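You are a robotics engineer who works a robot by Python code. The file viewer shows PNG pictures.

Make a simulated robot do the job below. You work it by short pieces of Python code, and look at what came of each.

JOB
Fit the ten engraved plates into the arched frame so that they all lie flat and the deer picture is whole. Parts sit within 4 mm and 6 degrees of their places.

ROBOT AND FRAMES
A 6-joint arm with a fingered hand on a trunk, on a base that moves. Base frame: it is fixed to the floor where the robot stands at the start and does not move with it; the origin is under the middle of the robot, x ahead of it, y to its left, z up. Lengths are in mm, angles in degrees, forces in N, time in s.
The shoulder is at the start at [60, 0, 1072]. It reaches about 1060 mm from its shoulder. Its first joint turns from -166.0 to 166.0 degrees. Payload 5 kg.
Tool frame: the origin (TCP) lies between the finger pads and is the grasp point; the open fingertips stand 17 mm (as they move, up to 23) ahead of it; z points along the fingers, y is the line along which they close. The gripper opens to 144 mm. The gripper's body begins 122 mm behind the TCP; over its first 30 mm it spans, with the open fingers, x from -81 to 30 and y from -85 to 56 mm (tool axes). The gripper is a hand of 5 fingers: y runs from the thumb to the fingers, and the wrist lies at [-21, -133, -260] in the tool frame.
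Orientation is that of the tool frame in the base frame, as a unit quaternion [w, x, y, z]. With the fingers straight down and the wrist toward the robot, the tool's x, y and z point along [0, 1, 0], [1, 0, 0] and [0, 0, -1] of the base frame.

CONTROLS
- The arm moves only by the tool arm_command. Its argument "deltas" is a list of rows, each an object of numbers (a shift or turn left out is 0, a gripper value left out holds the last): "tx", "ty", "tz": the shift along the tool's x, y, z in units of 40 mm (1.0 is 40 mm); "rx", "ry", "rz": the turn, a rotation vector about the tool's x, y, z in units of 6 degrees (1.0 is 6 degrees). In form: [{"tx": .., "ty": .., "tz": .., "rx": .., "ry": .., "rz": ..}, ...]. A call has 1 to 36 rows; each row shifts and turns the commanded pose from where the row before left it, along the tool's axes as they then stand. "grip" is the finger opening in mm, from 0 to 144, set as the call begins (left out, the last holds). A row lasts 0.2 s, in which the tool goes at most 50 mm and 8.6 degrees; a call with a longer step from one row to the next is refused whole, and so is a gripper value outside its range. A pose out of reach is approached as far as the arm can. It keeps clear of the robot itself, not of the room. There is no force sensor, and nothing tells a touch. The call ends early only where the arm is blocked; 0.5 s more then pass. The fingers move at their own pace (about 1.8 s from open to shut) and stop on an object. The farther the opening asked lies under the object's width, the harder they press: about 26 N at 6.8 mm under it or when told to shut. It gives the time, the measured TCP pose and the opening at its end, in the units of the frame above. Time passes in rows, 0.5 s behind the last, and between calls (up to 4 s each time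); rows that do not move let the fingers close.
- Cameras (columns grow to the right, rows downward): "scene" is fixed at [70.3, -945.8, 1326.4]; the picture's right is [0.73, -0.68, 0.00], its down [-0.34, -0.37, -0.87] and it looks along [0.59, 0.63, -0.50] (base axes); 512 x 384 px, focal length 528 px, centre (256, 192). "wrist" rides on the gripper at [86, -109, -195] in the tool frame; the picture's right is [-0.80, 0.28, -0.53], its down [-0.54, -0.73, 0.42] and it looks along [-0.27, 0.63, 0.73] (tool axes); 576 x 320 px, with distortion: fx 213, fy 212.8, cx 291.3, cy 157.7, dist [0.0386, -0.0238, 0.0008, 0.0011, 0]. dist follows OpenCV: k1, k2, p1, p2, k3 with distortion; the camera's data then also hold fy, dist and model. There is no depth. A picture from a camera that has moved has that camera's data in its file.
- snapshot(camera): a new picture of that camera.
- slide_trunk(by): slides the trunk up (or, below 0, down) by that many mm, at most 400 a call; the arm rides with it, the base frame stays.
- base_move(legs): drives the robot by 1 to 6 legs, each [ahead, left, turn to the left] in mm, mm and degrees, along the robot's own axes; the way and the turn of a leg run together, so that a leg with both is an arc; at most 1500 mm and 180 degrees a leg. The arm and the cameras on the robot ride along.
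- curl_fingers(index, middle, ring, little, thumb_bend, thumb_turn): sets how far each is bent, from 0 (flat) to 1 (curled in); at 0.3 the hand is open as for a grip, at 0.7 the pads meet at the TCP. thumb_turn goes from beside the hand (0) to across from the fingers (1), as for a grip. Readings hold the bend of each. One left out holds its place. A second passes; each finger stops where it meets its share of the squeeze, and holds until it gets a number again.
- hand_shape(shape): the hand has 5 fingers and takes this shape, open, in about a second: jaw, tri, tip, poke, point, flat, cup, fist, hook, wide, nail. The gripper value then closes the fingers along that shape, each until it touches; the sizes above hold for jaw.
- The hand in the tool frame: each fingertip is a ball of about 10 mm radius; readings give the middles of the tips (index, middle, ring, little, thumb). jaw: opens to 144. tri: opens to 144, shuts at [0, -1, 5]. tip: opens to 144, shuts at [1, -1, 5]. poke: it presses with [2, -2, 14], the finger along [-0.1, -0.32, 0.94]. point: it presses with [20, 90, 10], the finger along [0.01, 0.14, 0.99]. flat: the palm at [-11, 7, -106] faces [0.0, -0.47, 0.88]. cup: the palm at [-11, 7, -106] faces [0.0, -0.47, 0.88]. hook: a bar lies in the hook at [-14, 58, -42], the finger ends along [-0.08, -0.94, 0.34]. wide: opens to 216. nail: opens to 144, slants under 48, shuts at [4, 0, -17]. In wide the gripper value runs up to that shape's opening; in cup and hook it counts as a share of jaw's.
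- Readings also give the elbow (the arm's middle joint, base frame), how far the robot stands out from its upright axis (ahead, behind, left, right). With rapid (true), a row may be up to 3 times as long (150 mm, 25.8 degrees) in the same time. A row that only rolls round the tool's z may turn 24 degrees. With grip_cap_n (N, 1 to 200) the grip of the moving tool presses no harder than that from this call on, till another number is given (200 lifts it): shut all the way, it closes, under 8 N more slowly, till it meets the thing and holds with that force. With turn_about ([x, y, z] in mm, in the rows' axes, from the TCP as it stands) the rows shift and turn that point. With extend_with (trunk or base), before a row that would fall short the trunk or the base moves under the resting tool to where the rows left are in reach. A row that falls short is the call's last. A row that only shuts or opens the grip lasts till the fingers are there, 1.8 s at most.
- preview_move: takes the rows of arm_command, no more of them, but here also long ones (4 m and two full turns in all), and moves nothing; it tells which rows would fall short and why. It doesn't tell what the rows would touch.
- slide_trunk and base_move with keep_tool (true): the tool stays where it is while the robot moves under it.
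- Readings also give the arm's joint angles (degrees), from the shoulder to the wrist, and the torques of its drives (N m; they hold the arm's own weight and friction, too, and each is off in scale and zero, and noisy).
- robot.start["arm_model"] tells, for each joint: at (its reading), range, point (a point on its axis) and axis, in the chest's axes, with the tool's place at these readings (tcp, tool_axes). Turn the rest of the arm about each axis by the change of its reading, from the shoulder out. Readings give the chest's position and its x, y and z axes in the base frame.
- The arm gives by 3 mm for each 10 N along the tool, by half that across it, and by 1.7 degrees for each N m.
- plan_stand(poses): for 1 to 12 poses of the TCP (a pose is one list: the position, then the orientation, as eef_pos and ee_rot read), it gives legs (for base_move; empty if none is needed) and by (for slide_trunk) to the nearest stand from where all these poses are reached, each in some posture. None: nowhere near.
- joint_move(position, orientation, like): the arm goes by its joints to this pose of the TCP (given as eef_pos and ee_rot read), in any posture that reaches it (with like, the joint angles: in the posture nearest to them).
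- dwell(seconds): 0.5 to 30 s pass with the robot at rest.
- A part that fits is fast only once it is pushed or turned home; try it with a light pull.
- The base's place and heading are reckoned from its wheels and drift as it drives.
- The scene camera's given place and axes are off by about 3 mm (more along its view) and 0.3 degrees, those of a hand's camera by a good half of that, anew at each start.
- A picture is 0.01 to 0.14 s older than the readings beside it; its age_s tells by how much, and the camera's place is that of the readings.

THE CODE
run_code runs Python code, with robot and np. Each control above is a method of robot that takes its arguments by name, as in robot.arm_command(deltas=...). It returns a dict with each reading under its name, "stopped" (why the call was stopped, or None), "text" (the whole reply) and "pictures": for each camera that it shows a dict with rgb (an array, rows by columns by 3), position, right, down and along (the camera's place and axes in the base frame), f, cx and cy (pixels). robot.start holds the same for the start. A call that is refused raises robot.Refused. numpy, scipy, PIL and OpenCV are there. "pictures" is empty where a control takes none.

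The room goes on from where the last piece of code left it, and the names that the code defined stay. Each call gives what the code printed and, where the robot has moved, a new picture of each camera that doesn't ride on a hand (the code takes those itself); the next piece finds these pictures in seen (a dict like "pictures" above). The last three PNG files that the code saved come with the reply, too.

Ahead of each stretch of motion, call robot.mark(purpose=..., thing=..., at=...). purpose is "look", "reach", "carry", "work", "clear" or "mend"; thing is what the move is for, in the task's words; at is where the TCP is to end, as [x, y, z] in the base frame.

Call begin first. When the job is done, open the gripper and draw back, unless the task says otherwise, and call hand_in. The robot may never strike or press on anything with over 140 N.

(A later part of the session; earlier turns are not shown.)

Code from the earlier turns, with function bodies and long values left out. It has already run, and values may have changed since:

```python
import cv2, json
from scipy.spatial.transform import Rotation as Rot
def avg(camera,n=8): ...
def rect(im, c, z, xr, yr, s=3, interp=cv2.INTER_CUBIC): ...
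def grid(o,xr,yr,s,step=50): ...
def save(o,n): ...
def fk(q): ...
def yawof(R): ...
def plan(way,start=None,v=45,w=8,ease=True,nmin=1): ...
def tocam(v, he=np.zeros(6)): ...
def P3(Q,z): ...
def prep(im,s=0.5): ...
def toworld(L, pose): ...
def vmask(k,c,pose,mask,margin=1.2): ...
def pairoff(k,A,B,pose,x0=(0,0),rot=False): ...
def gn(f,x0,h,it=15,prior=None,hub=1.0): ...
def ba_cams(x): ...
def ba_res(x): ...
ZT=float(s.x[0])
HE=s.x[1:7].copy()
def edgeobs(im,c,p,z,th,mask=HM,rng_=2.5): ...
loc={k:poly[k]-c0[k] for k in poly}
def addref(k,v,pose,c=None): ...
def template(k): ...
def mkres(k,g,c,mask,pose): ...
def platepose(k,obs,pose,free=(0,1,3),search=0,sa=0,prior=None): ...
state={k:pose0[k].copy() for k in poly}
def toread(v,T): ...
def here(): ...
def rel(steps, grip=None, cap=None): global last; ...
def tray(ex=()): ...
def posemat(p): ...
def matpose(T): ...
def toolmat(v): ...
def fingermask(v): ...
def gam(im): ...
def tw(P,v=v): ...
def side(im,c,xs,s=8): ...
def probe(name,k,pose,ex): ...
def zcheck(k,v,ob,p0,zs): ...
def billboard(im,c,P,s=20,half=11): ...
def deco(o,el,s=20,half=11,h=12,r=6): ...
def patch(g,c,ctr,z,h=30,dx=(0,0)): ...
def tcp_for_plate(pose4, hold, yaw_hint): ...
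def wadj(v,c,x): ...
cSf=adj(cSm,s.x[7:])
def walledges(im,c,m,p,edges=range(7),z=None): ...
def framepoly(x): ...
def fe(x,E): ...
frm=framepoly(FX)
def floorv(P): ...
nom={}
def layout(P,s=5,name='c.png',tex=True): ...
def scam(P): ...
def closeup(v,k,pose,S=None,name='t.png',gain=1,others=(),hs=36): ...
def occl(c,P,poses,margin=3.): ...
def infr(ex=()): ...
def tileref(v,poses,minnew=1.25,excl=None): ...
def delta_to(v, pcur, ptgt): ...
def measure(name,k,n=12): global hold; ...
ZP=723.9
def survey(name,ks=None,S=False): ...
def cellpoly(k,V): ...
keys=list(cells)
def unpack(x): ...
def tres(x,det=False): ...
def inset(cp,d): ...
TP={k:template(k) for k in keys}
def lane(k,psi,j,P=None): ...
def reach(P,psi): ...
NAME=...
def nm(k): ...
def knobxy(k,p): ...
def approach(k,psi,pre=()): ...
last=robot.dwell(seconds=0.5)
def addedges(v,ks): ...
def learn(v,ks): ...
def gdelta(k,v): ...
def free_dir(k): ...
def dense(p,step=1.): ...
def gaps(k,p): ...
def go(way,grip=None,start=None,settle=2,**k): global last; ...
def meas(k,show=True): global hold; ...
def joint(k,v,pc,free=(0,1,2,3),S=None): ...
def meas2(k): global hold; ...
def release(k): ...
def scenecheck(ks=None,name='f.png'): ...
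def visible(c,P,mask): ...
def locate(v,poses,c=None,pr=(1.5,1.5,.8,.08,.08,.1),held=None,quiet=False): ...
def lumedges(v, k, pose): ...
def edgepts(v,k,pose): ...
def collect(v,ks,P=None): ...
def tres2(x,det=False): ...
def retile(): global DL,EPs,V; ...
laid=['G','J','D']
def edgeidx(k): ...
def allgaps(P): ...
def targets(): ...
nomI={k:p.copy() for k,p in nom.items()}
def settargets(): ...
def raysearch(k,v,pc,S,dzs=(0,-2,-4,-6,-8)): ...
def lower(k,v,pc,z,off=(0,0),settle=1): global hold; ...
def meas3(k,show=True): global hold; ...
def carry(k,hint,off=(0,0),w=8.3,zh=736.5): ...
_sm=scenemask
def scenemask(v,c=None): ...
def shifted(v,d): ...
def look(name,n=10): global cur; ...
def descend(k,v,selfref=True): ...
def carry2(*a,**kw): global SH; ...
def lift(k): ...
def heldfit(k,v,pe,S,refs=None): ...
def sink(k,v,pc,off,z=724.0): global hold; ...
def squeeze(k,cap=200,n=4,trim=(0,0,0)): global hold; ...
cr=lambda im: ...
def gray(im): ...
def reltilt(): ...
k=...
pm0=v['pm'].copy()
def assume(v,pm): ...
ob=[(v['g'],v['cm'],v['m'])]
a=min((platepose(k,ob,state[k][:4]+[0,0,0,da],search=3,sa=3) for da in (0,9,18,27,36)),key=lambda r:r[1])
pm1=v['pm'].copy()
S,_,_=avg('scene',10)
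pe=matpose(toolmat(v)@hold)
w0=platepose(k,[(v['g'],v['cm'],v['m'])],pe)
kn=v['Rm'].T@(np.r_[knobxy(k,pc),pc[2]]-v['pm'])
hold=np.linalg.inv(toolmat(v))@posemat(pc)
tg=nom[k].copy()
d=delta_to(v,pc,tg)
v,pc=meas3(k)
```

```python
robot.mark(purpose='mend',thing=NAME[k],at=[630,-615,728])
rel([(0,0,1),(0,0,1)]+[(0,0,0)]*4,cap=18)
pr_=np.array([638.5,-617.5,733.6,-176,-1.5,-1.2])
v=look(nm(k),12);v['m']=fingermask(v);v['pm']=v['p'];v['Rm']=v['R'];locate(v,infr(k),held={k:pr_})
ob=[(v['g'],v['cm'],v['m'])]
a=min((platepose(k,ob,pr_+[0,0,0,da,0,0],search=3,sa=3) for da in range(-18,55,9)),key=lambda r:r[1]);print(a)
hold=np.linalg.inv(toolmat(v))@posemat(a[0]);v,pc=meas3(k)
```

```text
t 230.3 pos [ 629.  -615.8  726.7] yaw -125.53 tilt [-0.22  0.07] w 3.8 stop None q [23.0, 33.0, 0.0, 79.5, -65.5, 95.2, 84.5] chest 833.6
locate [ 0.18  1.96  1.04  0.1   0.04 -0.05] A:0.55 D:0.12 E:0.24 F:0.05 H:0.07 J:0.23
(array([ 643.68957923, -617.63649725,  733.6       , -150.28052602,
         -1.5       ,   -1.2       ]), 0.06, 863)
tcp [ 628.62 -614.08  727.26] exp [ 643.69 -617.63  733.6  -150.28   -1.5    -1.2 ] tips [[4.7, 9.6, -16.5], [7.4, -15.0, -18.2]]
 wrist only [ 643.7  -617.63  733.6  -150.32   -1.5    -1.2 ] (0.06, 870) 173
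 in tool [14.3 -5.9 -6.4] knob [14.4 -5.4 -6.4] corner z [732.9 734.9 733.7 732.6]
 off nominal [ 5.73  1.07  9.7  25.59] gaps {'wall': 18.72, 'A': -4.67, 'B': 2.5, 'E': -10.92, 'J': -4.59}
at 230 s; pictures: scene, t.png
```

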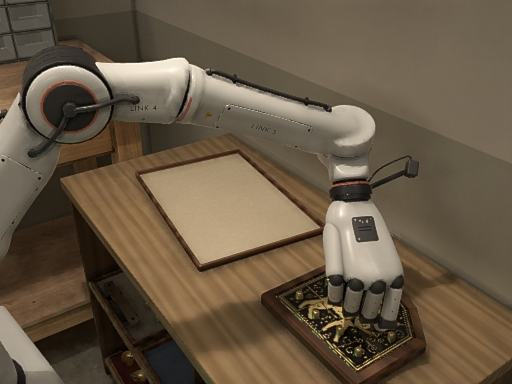

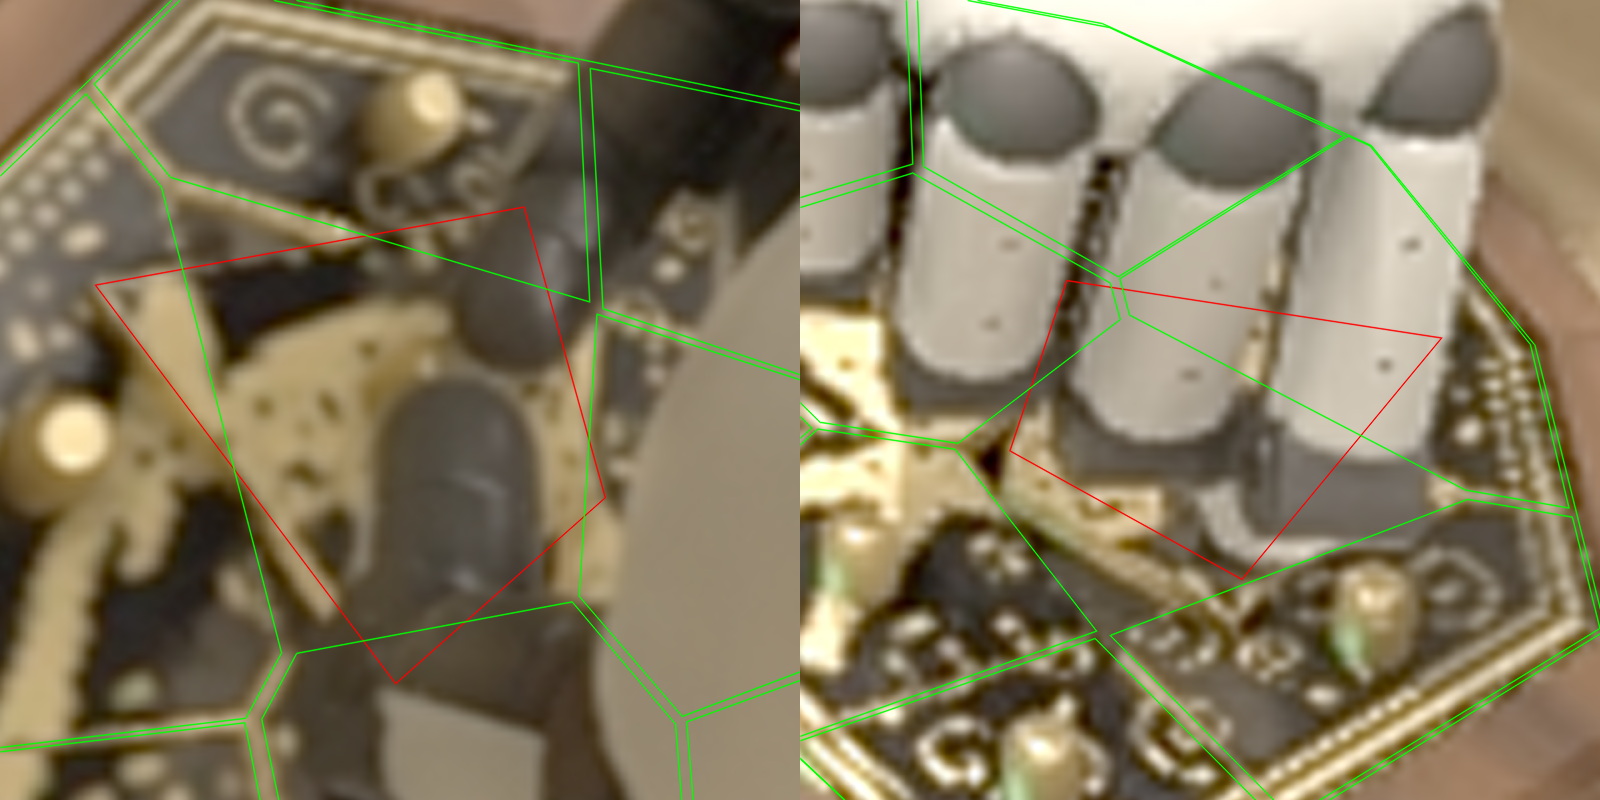

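```python
S,_,_=avg('scene',20);c=scam(pc)
# hand-drawn mask of the scene picture: everything but the strip of I that shows
sm=scenemask(v);sm0=_sm(v);print((TP[k][0]&vmask(k,c,pc,sm0,1.8)).sum())
C=v['cm']['C']
for z in (733.6,732,730.5,728.9,727.5):
    p=pc.copy();p[:3]+=(p[:3]-C)/(p[2]-C[2])*(z-p[2]);p[4:]=0
    a=platepose(k,[(v['g'],v['cm'],v['m'])],p);b=platepose(k,[(v['g'],v['cm'],v['m'])],a[0],free=(0,1,3,4,5))
    f=mkres(k,prep(S,0.3),c,sm0,a[0]);rs=None if f is None else round(float(np.mean(f(c,a[0])**2)),2)
    print(z,np.round(a[0],2),a[1],'tilt',np.round(b[0],2),b[1],'scene res',rs,'knob',np.round(v['Rm'].T@(np.r_[knobxy(k,a[0]),z]-v['pm']),1))
    if z==728.9: p729=a[0]
closeup(v,k,p729,S,name='e.png',others=[P3(frm,ZP)]+[toworld(loc[j],p) for j,p in infr(k).items()],gain=1.3);print(gaps(k,p729))
```

```text
225
733.6 [ 643.44 -617.67  733.6  -150.6     0.      0.  ] 0.06 tilt [ 643.69 -617.62  733.6  -150.55    1.32   -2.45] 0.03 scene res None knob [14.2 -5.2 -6.4]
732 [ 642.57 -618.1   732.   -150.44    0.      0.  ] 0.04 tilt [ 642.77 -618.05  732.   -150.43    0.83   -1.92] 0.03 scene res 1.66 knob [13.8 -4.3 -4.8]
730.5 [ 641.74 -618.51  730.5  -150.3     0.      0.  ] 0.04 tilt [ 6.4189e+02 -6.1846e+02  7.3050e+02 -1.5032e+02  3.5000e-01 -1.3600e+00] 0.03 scene res 1.48 knob [13.4 -3.5 -3.3]
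728.9 [ 640.85 -618.93  728.9  -150.21    0.      0.  ] 0.03 tilt [ 6.4095e+02 -6.1890e+02  7.2890e+02 -1.5019e+02 -1.8000e-01 -8.0000e-01] 0.03 scene res 0.87 knob [12.9 -2.7 -1.7]
727.5 [ 640.06 -619.29  727.5  -150.17    0.      0.  ] 0.03 tilt [ 6.4014e+02 -6.1928e+02  7.2750e+02 -1.5007e+02 -6.5000e-01 -3.0000e-01] 0.03 scene res 1.36 knob [12.5 -1.9 -0.3]
{'wall': 19.66, 'A': -3.77, 'B': 0.45, 'E': -9.16, 'J': -6.33}
at 230 s; pictures: e.png
```

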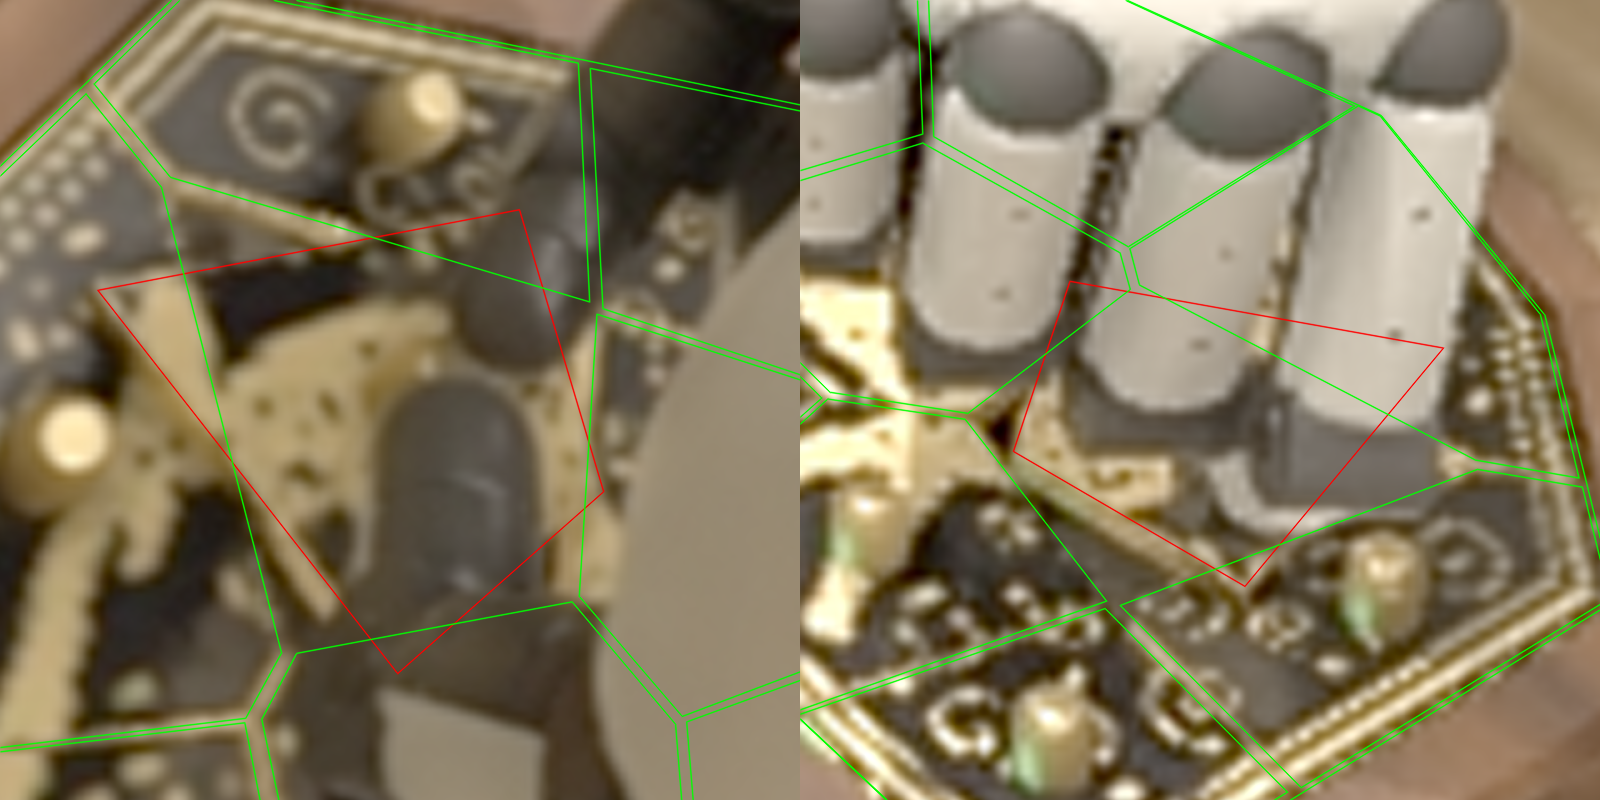

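```python
ZR=728.9;state[k]=p729[:4].copy();GP=np.array([5.4,-1.6,0.])
def regap(v,dyaw=0):
    Rn=Rot.from_euler('z',dyaw,degrees=True).as_matrix()@v['Rm'];return np.r_[knobxy(k,state[k]),ZR-6.3]-Rn@GP-v['pm']
def restlook():
    v=look(nm(k),12);v['m']=fingermask(v);v['pm']=v['p'];v['Rm']=v['R'];locate(v,infr(k),held={k:state[k]})
    ob=[(v['g'],v['cm'],v['m'])];p0=np.r_[state[k][:2],ZR,state[k][3]]
    a=platepose(k,ob,p0)
    if a[1]>0.15: a=min((platepose(k,ob,p0+[0,0,0,da],search=3,sa=3) for da in range(-18,37,9)),key=lambda r:r[1])
    b=platepose(k,ob,np.r_[a[0],0,0],free=(0,1,3,4,5));state[k]=a[0]
    print('tcp',np.round(v['pm'],2),'plate',np.round(a[0],2),a[1:],'tilt',np.round(b[0],2),b[1],'knob',np.round(v['Rm'].T@(np.r_[knobxy(k,a[0]),ZR]-v['pm']),2),v['tips'][[0,4]].tolist())
    S,_,_=avg('scene',8);closeup(v,k,a[0],S,others=[P3(frm,ZP)]+[toworld(loc[j],p) for j,p in infr(k).items()],gain=1.3);return v
d=regap(v,8);print(d)
robot.mark(purpose='mend',thing=NAME[k],at=[round(float(v['pm'][0]+d[0])),round(float(v['pm'][1]+d[1])),723])
rel([(0,0,0),(0,0,0),(d[0]*.45,d[1]*.45,0,3.5),(d[0]*.45,d[1]*.45,d[2]*.3,4.5),(0,0,d[2]*.4),(0,0,d[2]*.2),(0,0,0),(0,0,0)],grip=20)
v=restlook();print('left',regap(v))
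```

```text
[ 6.51172847 -4.26019305 -4.62470935]
t 232.9 pos [ 635.6 -620.   723.1] yaw -117.43 tilt [-0.56  0.14] w 19.6 stop None q [23.1, 31.5, 0.0, 82.2, -64.6, 88.2, 81.8] chest 833.6
locate [-0.54  1.22  1.72  0.01 -0.   -0.06] A:0.22 D:0.11 E:0.25 H:0.08 J:0.15
tcp [ 634.7  -619.21  723.92] plate [ 641.05 -618.83  728.9  -149.66] (0.03, 840) tilt [ 6.4115e+02 -6.1886e+02  7.2890e+02 -1.4932e+02  4.7000e-01 -8.9000e-01] 0.03 knob [ 5.46 -2.74 -5.06] [[4.7, 21.3, -15.6], [3.0, -21.9, -18.1]]
left [ 0.63763124  0.95916597 -1.2474022 ]
at 233 s; pictures: scene, t.png
```

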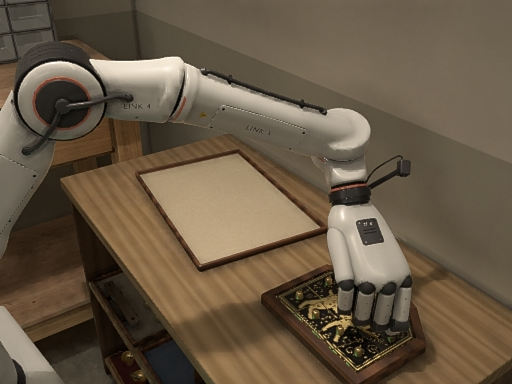

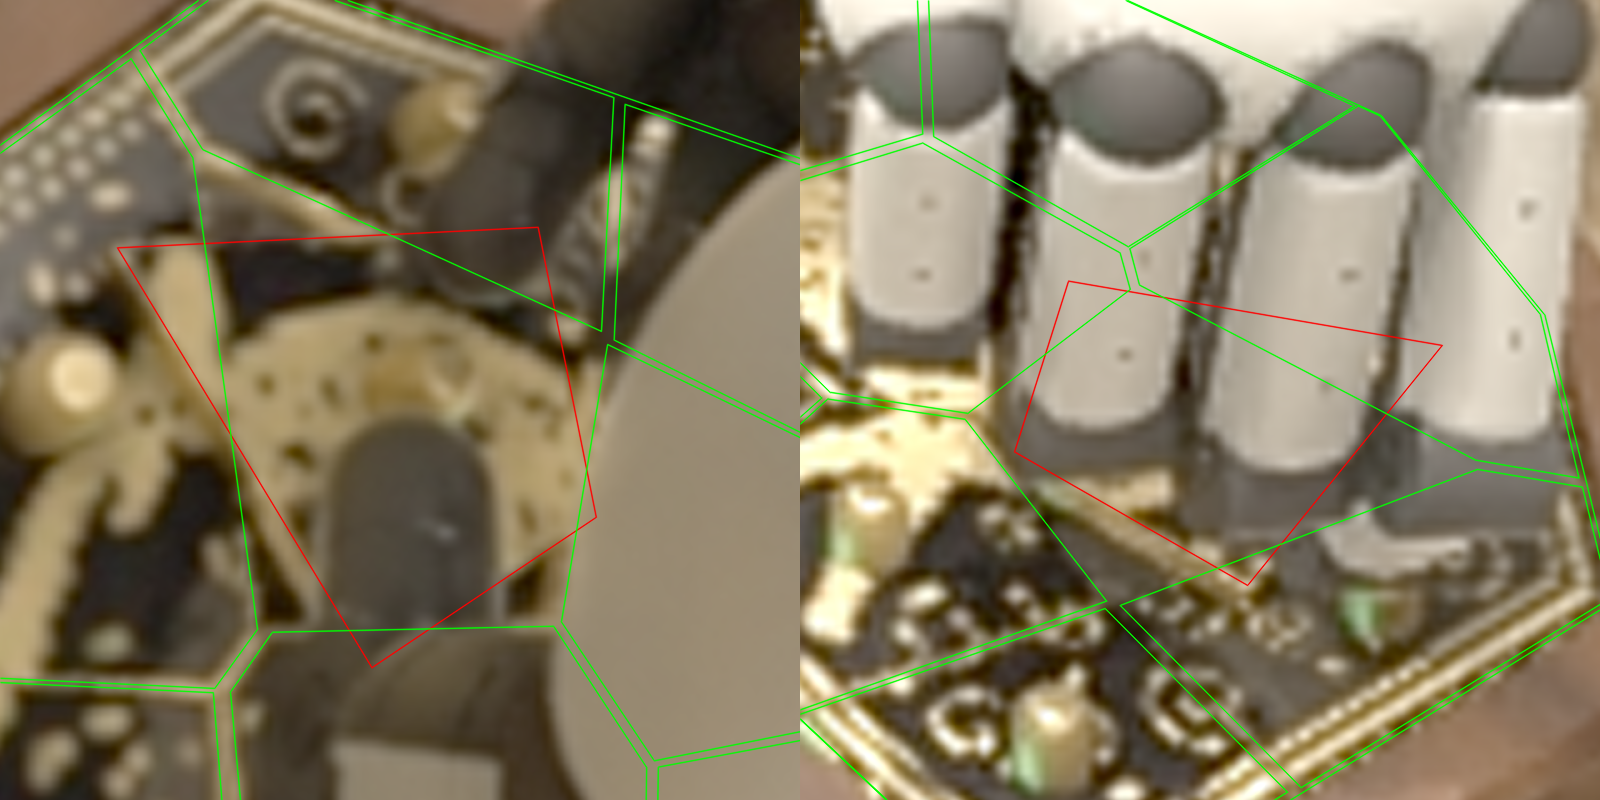

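```python
rel([(0.5,0.85,-1.0)]+[(0,0,0)]*6,grip=0,cap=17);print(last['joint torques'])
v=restlook()
```

```text
t 234.8 pos [ 635.7 -620.9  722.5] yaw -117.43 tilt [-0.56  0.14] w 5.1 stop None q [23.1, 31.6, 0.0, 82.2, -64.6, 88.1, 82.0] chest 833.6
[-0.34, -31.09, 0.84, -12.28, -1.88, -0.22, 0.08]
locate [-0.55  2.11 -0.18  0.03  0.01 -0.11] A:0.41 D:0.11 E:0.25 H:0.08 J:0.14
tcp [ 635.19 -618.63  722.93] plate [ 641.25 -618.21  728.9  -148.47] (0.03, 652) tilt [ 6.4142e+02 -6.1820e+02  7.2890e+02 -1.4816e+02  4.4000e-01 -1.1000e+00] 0.03 knob [ 5.19 -2.63 -6.03] [[5.5, 11.7, -15.9], [2.8, -15.7, -17.4]]
at 235 s; pictures: scene, t.png
```

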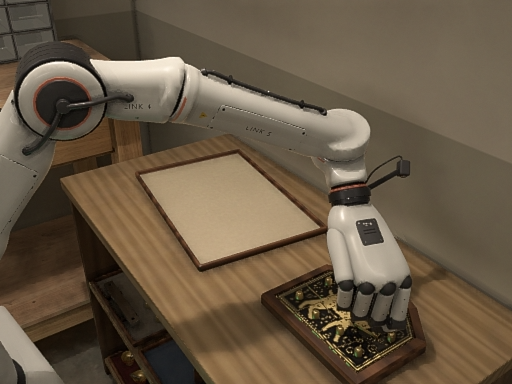

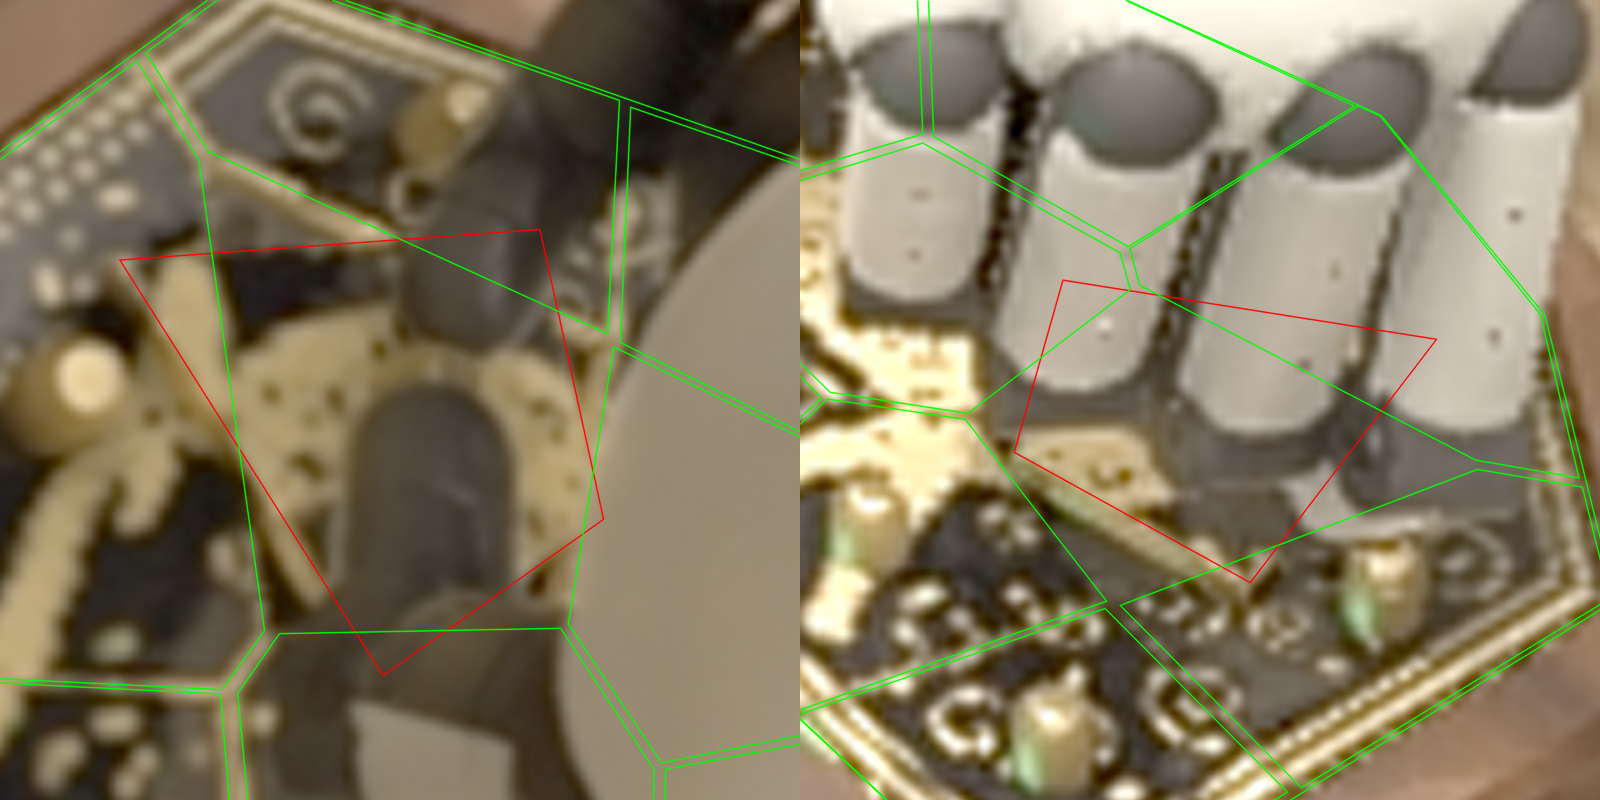

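```python
pc=np.r_[state[k],0,0];hold=np.linalg.inv(toolmat(v))@posemat(pc)
tg=nom[k].copy();tg[2]=730.8;da=(tg[3]-pc[3]+180)%360-180
ds=[np.zeros(4)]+[delta_to(v,pc,np.r_[pc[:2]+(tg[:2]-pc[:2])*f,ZR+(tg[2]-ZR)*g_,pc[3]+da*f]) for f,g_ in ((0,0.7),(0.12,1),(0.38,1),(0.64,1),(0.88,1),(1,1))]
st=[tuple(b_-a_) for a_,b_ in zip(ds,ds[1:])];print(np.round(st,2))
robot.mark(purpose='carry',thing=NAME[k],at=[round(float(v['pm'][0]+ds[-1][0])),round(float(v['pm'][1]+ds[-1][1])),718])
rel(st+[(0,0,0)]*2);print(last['joint torques']);v,pc=meas3(k)
```

```text
[[ 0.    0.    1.33  0.  ]
 [-0.41  0.29  0.57 -3.29]
 [-0.82  0.63  0.   -7.14]
 [-0.72  0.62  0.   -7.14]
 [-0.59  0.55  0.   -6.59]
 [-0.26  0.27  0.   -3.29]]
t 236.5 pos [ 632.9 -616.9  723.8] yaw -144.87 tilt [-0.1   0.05] w 5.0 stop None q [23.9, 41.5, 0.0, 66.1, -68.6, 113.9, 87.4] chest 833.6
[0.12, -34.09, 1.09, -13.65, -2.02, -0.04, -0.07]
tcp [ 632.37 -614.52  723.96] exp [ 6.3792e+02 -6.1693e+02  7.2996e+02 -1.7587e+02 -1.3000e-01 -2.0000e-01] tips [[5.5, 11.7, -15.9], [2.8, -15.7, -17.4]]
 wrist [ 6.3806e+02 -6.1694e+02  7.2996e+02 -1.7582e+02 -1.3000e-01 -2.0000e-01] (0.04, 658) 
 joint [ 6.3789e+02 -6.1694e+02  7.2950e+02 -1.7603e+02 -3.0000e-01 -4.1000e-01] (0.32, 1227) 545
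 in tool [ 5.2 -3.3 -6. ] knob [ 5.3 -2.7 -6. ] corner z [730.  730.1 729.9 729.8]
 off nominal [0.1  1.76 6.06 0.1 ] gaps {'wall': 19.49, 'A': -0.16, 'B': 1.3, 'E': 1.25, 'G': 2.81, 'J': 3.18}
at 237 s; pictures: scene, t.png
```

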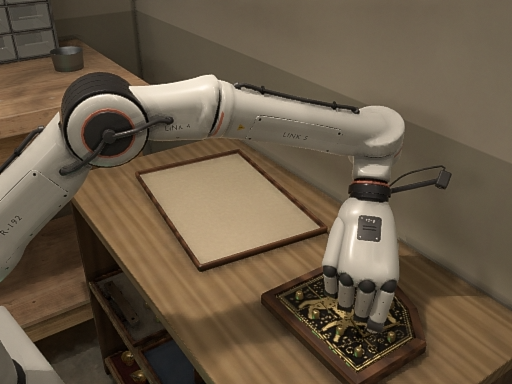

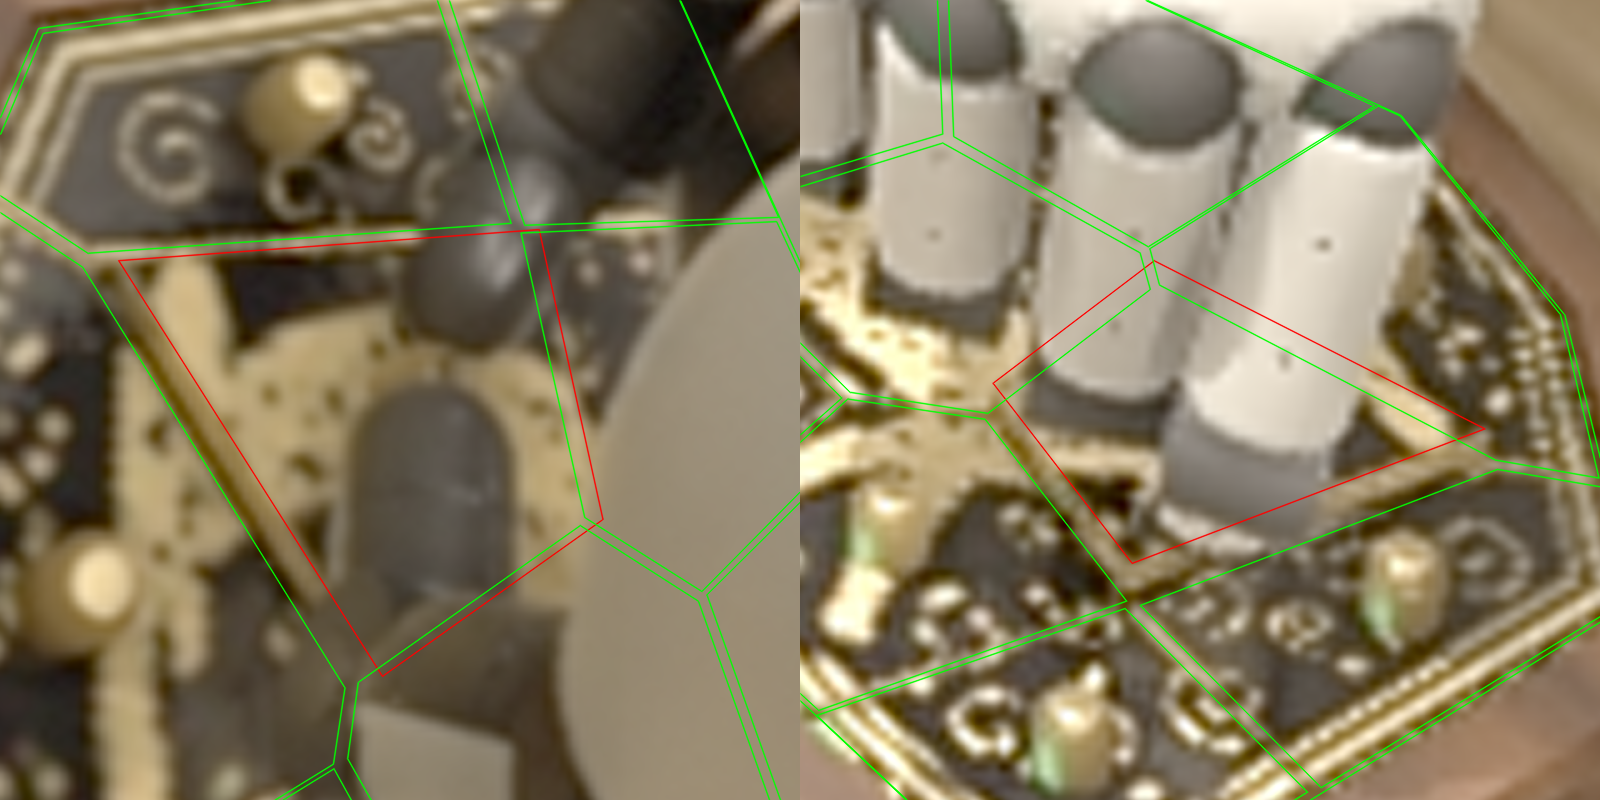

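```python
rel([(-0.1,-1.9,-0.2,-0.1),(0,0,0),(0,0,0)]);v,pc=meas3(k)
if min(gaps(k,pc).values())>0.7:
    d=delta_to(v,pc,nom[k]);print(d);h=d[2]+0.2
    rel([(d[0]*.7,d[1]*.7,h*.2),(0,0,h*.3),(0,0,h*.3),(0,0,h*.2),(0,0,0)]);print(last['joint torques']);v,pc=meas3(k)
```

```text
t 237.2 pos [ 633.5 -618.6  724.6] yaw -144.77 tilt [-0.1   0.05] w 5.0 stop None q [24.1, 41.7, 0.0, 65.7, -68.7, 114.0, 87.1] chest 833.6
tcp [ 632.56 -616.96  724.12] exp [ 6.3825e+02 -6.1937e+02  7.3012e+02 -1.7574e+02 -7.0000e-02 -1.9000e-01] tips [[5.5, 11.7, -15.9], [2.8, -15.7, -17.4]]
 wrist [ 6.3825e+02 -6.1937e+02  7.3012e+02 -1.7574e+02 -7.0000e-02 -1.9000e-01] (0.03, 658) 
 joint [ 6.3804e+02 -6.1940e+02  7.2964e+02 -1.7583e+02 -7.2000e-01  3.0000e-02] (0.33, 1228) 548
 in tool [ 5.2 -3.3 -6. ] knob [ 5.3 -2.7 -6. ] corner z [730.2 730.3 730.  730. ]
 off nominal [ 0.29 -0.67  6.22  0.18] gaps {'wall': 17.55, 'A': 2.28, 'B': 2.42, 'E': 1.23, 'G': 3.5, 'J': 0.89}
[-0.28028971  0.68716429 -6.21659882 -0.17985907]
t 238.3 pos [ 633.2 -617.9  719.1] yaw -144.77 tilt [-0.1   0.05] w 5.0 stop None q [24.0, 41.8, 0.0, 66.4, -68.2, 113.0, 88.0] chest 833.6
[0.03, -33.47, 0.25, -12.66, -1.87, -0.02, -0.02]
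tcp [ 632.35 -615.9   718.33] exp [ 6.3804e+02 -6.1830e+02  7.2433e+02 -1.7572e+02 -1.2000e-01 -2.4000e-01] tips [[5.5, 11.7, -15.9], [2.8, -15.7, -17.4]]
 wrist [ 6.3810e+02 -6.1832e+02  7.2433e+02 -1.7533e+02 -1.2000e-01 -2.4000e-01] (0.03, 660) 
 joint [ 6.3780e+02 -6.1836e+02  7.2379e+02 -1.7551e+02 -6.5000e-01  3.9000e-01] (0.32, 1207) 522
 in tool [ 5.2 -3.3 -6. ] knob [ 5.3 -2.8 -6. ] corner z [724.4 724.5 724.2 724.2]
 off nominal [0.13 0.38 0.43 0.59] gaps {'wall': 18.43, 'A': 1.08, 'B': 2.06, 'E': 1.03, 'G': 3.23, 'J': 1.62}
at 238 s; pictures: scene, t.png
```

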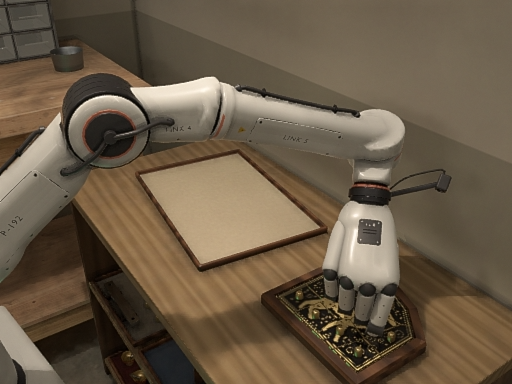

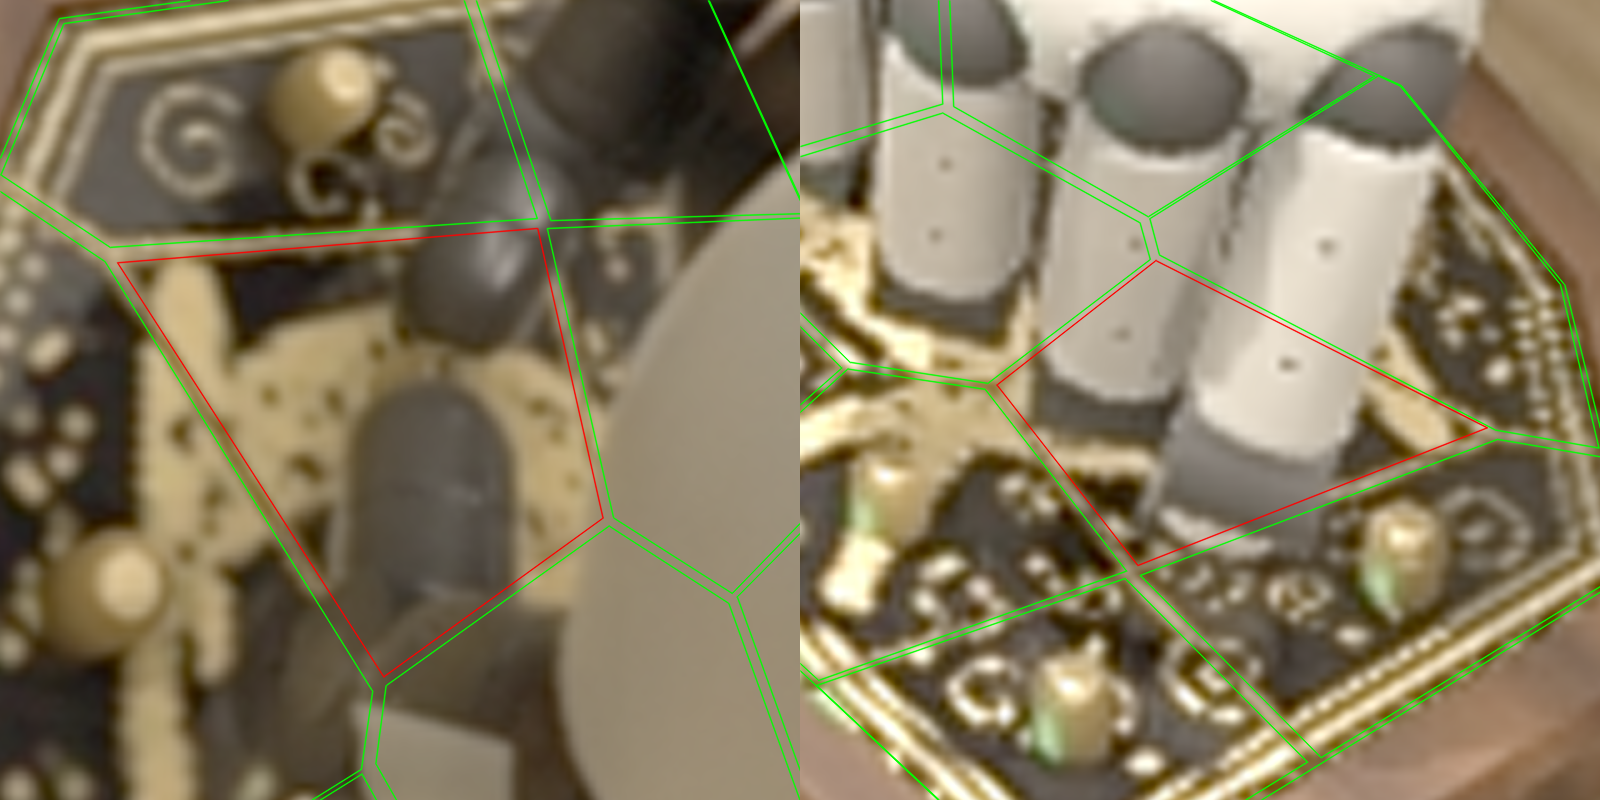

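```python
v=release('I');laid.append('I')
p,R=here();y0=yawof(R)
way=[(p[0],p[1]+15,785,y0+3),(625,-420,850,-120)]
rows=plan(way,start=(p,R));t=robot.preview_move(deltas=rows)['text'].split('\n')[0];print(t);assert t.startswith('every')
robot.mark(purpose='clear',thing='the arched frame with its ten plates',at=[625,-420,850])
go(way,start=(p,R),grip=70)
o=scenecheck()
vf=look('final',12);save(cv2.resize(gam(vf['im']),None,fx=2.5,fy=2.5,interpolation=cv2.INTER_CUBIC),'w.png')
```

```text
t 240.5 pos [ 633.8 -614.1  745. ] yaw -144.77 tilt [-0.1   0.05] w 20.2 stop None q [23.6, 40.4, 0.0, 64.8, -70.3, 116.9, 84.8] chest 833.6
locate [-0.7   2.38  0.84  0.04  0.04 -0.12] D:0.48 E:0.08 F:0.45 G:0.13 H:0.08 J:0.14
I [ 637.96 -618.37  723.9  -175.5 ] (0.02, 1302) off nominal [-0.01  0.33  0.    0.42]
every row is in reach
t 242.4 pos [ 625.4 -420.9  849.6] yaw -119.91 tilt [-0.12 -0.44] w 70.7 stop None q [4.1, 17.7, 0.0, 84.5, -72.3, 116.7, 78.9] chest 833.6
 scene A off nominal [-0.18 -0.36  0.12] 0.08 vs state [ 0.01 -0.    0.01]
 scene B off nominal [-0.37  0.39  0.4 ] 0.06 vs state [-0.29  0.75 -0.19]
 scene C off nominal [-0.68 -0.3  -0.1 ] 0.12 vs state [-0.05  0.67 -0.11]
 scene D off nominal [ 1.21 -0.34 -0.33] 0.26 vs state [ 0.02 -0.    0.03]
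 scene E off nominal [ 0.55  0.43 -0.4 ] 0.12 vs state [0.09 0.22 0.03]
 scene F off nominal [ 0.56 -0.4   0.48] 0.05 vs state [-0.03  0.01  0.03]
 scene G off nominal [-0.67  0.5   0.03] 0.28 vs state [-0.05 -0.08 -0.07]
 scene H off nominal [ 0.77 -0.9  -0.47] 0.14 vs state [0.09 0.16 0.06]
 scene I off nominal [-0.14  0.45  0.33] 0.03 vs state [-0.13  0.12 -0.08]
 scene J off nominal [-0.02 -0.03  0.01] 0.16 vs state [-0.01  0.01  0.02]
at 242 s; pictures: scene, f.png, w.png
```

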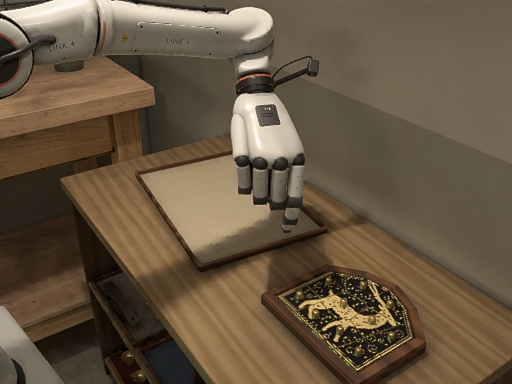

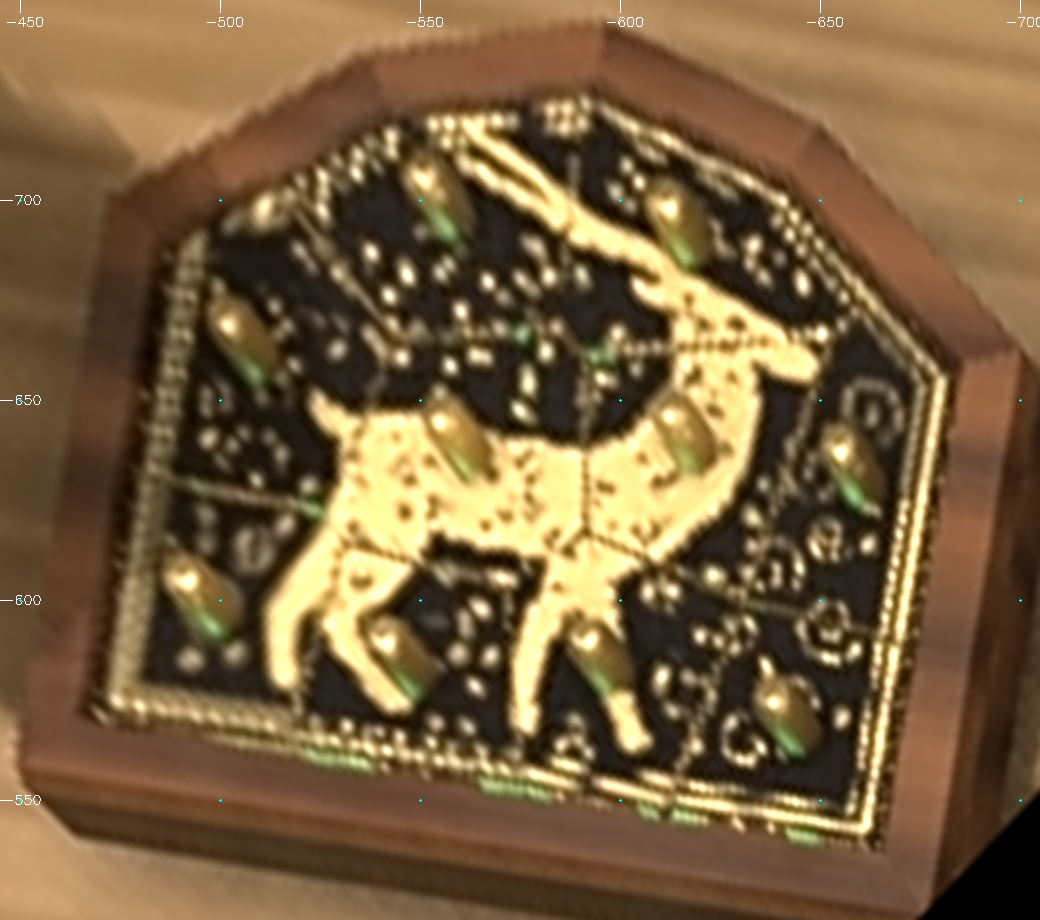

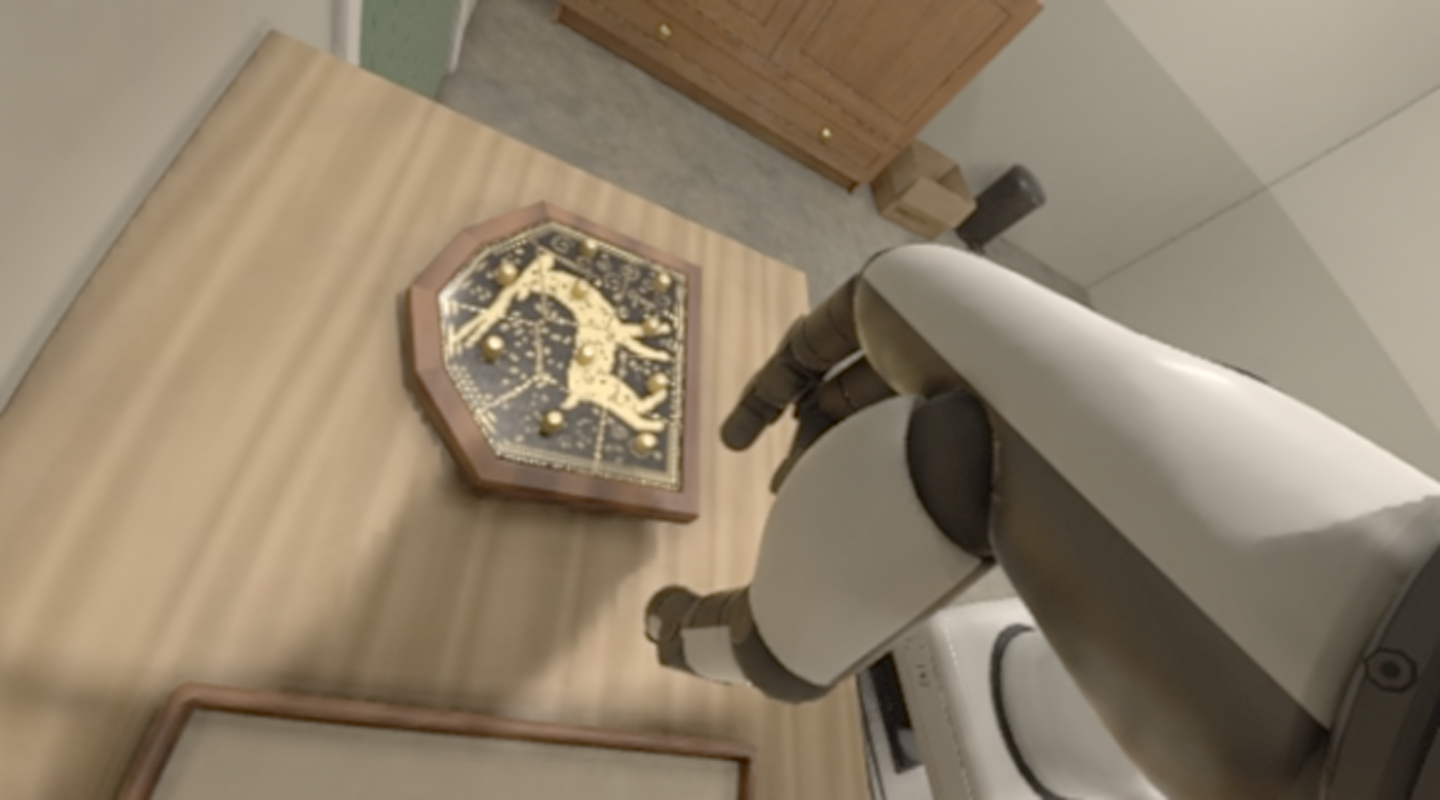

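```python
for j in o: state[j]=o[j].copy()
vf['m']=fingermask(vf);vf['pm']=vf['p'];vf['Rm']=vf['R']
best=None
for sh in [(0,0,0),(-1,2,0),(-2,3,0),(1,2,0)]:
    v2=shifted(vf,sh);locate(v2,infr(),pr=(3,3,2,.15,.15,.15),quiet=True)
    r_=np.mean([platepose(j,[(v2['g'],v2['cm'],v2['m'])],state[j][:4])[1] for j in 'AEHI'])
    if best is None or r_<best[0]: best=(r_,v2)
v2=best[1];S,_,_=avg('scene',12);gs=prep(S,0.3)
for j in sorted(keys):
    ob=[(v2['g'],v2['cm'],v2['m']),(gs,cSf,None)]
    b=platepose(j,ob,np.r_[state[j][:4],0,0],free=(0,1,2,3,4,5));q=b[0]
    print(j,'off place',np.round((q[:4]-nomI[j]+180)%360-180,1),'tilt',np.round(q[4:],1),'corner z',np.round(toworld(loc[j],q)[:,2]-ZP,1),b[1])
xr,yr=(520,750),(-705,-445);save(grid(rect(gam(vf['im']),v2['cm'],ZP,xr,yr,4),xr,yr,4),'g.png')
```

```text
A off place [-0.2 -0.4  0.   0.2] tilt [ 0.2 -0.2] corner z [ 0.2  0.  -0.  -0.2 -0.1  0.1  0.1] 0.07
B off place [-0.4  0.3  0.1  0.5] tilt [0.3 0. ] corner z [ 0.1 -0.1  0.   0.2  0.2] 0.12
C off place [-0.7 -0.3  0.1 -0.1] tilt [ 0.1 -0.2] corner z [ 0.2  0.1 -0.1  0. ] 0.16
D off place [ 1.3 -0.2 -0.1 -0.4] tilt [ 0.  -0.1] corner z [-0.1 -0.1 -0.1 -0.2 -0.1] 0.22
E off place [ 0.5  0.4  0.  -0.4] tilt [0.2 0.1] corner z [ 0.   0.  -0.1 -0.1 -0.   0.2  0.2] 0.1
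F off place [ 0.6 -0.4 -0.   0.5] tilt [ 0.2 -0.1] corner z [ 0.1 -0.1 -0.1 -0.2  0. ] 0.04
G off place [-0.6  0.5 -0.1  0.5] tilt [ 0.9 -0.2] corner z [ 0.3 -0.4 -0.5  0.3] 0.29
H off place [ 0.8 -0.9 -0.  -0.5] tilt [-0.1  0.1] corner z [-0.1 -0.1 -0.   0.1  0. ] 0.11
I off place [0.2 0.1 0.  0.3] tilt [-0.1  0.2] corner z [-0.1  0.   0.2  0. ] 0.07
J off place [-0.1 -0.   0.1 -0.1] tilt [ 0.1 -0.1] corner z [ 0.2  0.1  0.1 -0.   0.1] 0.35
at 242 s; pictures: g.png
```

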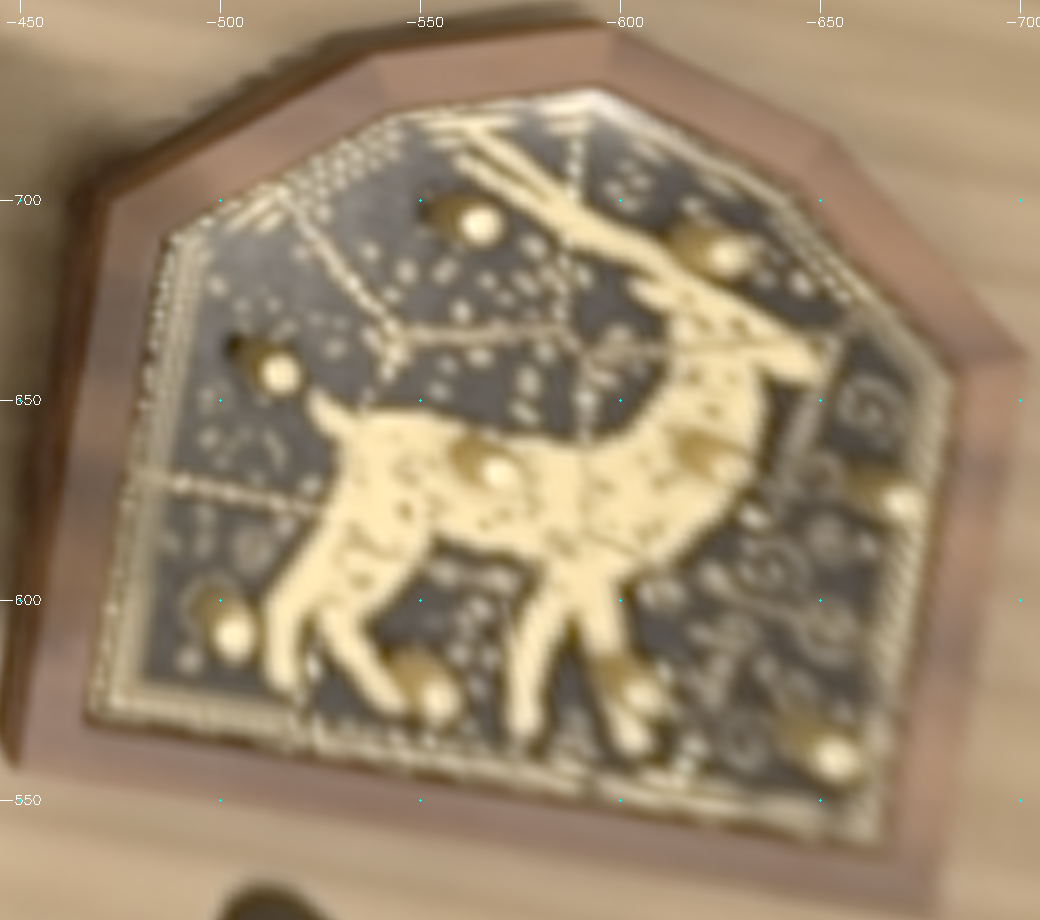

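Request:
hand_in()

```text
Handed in.
```

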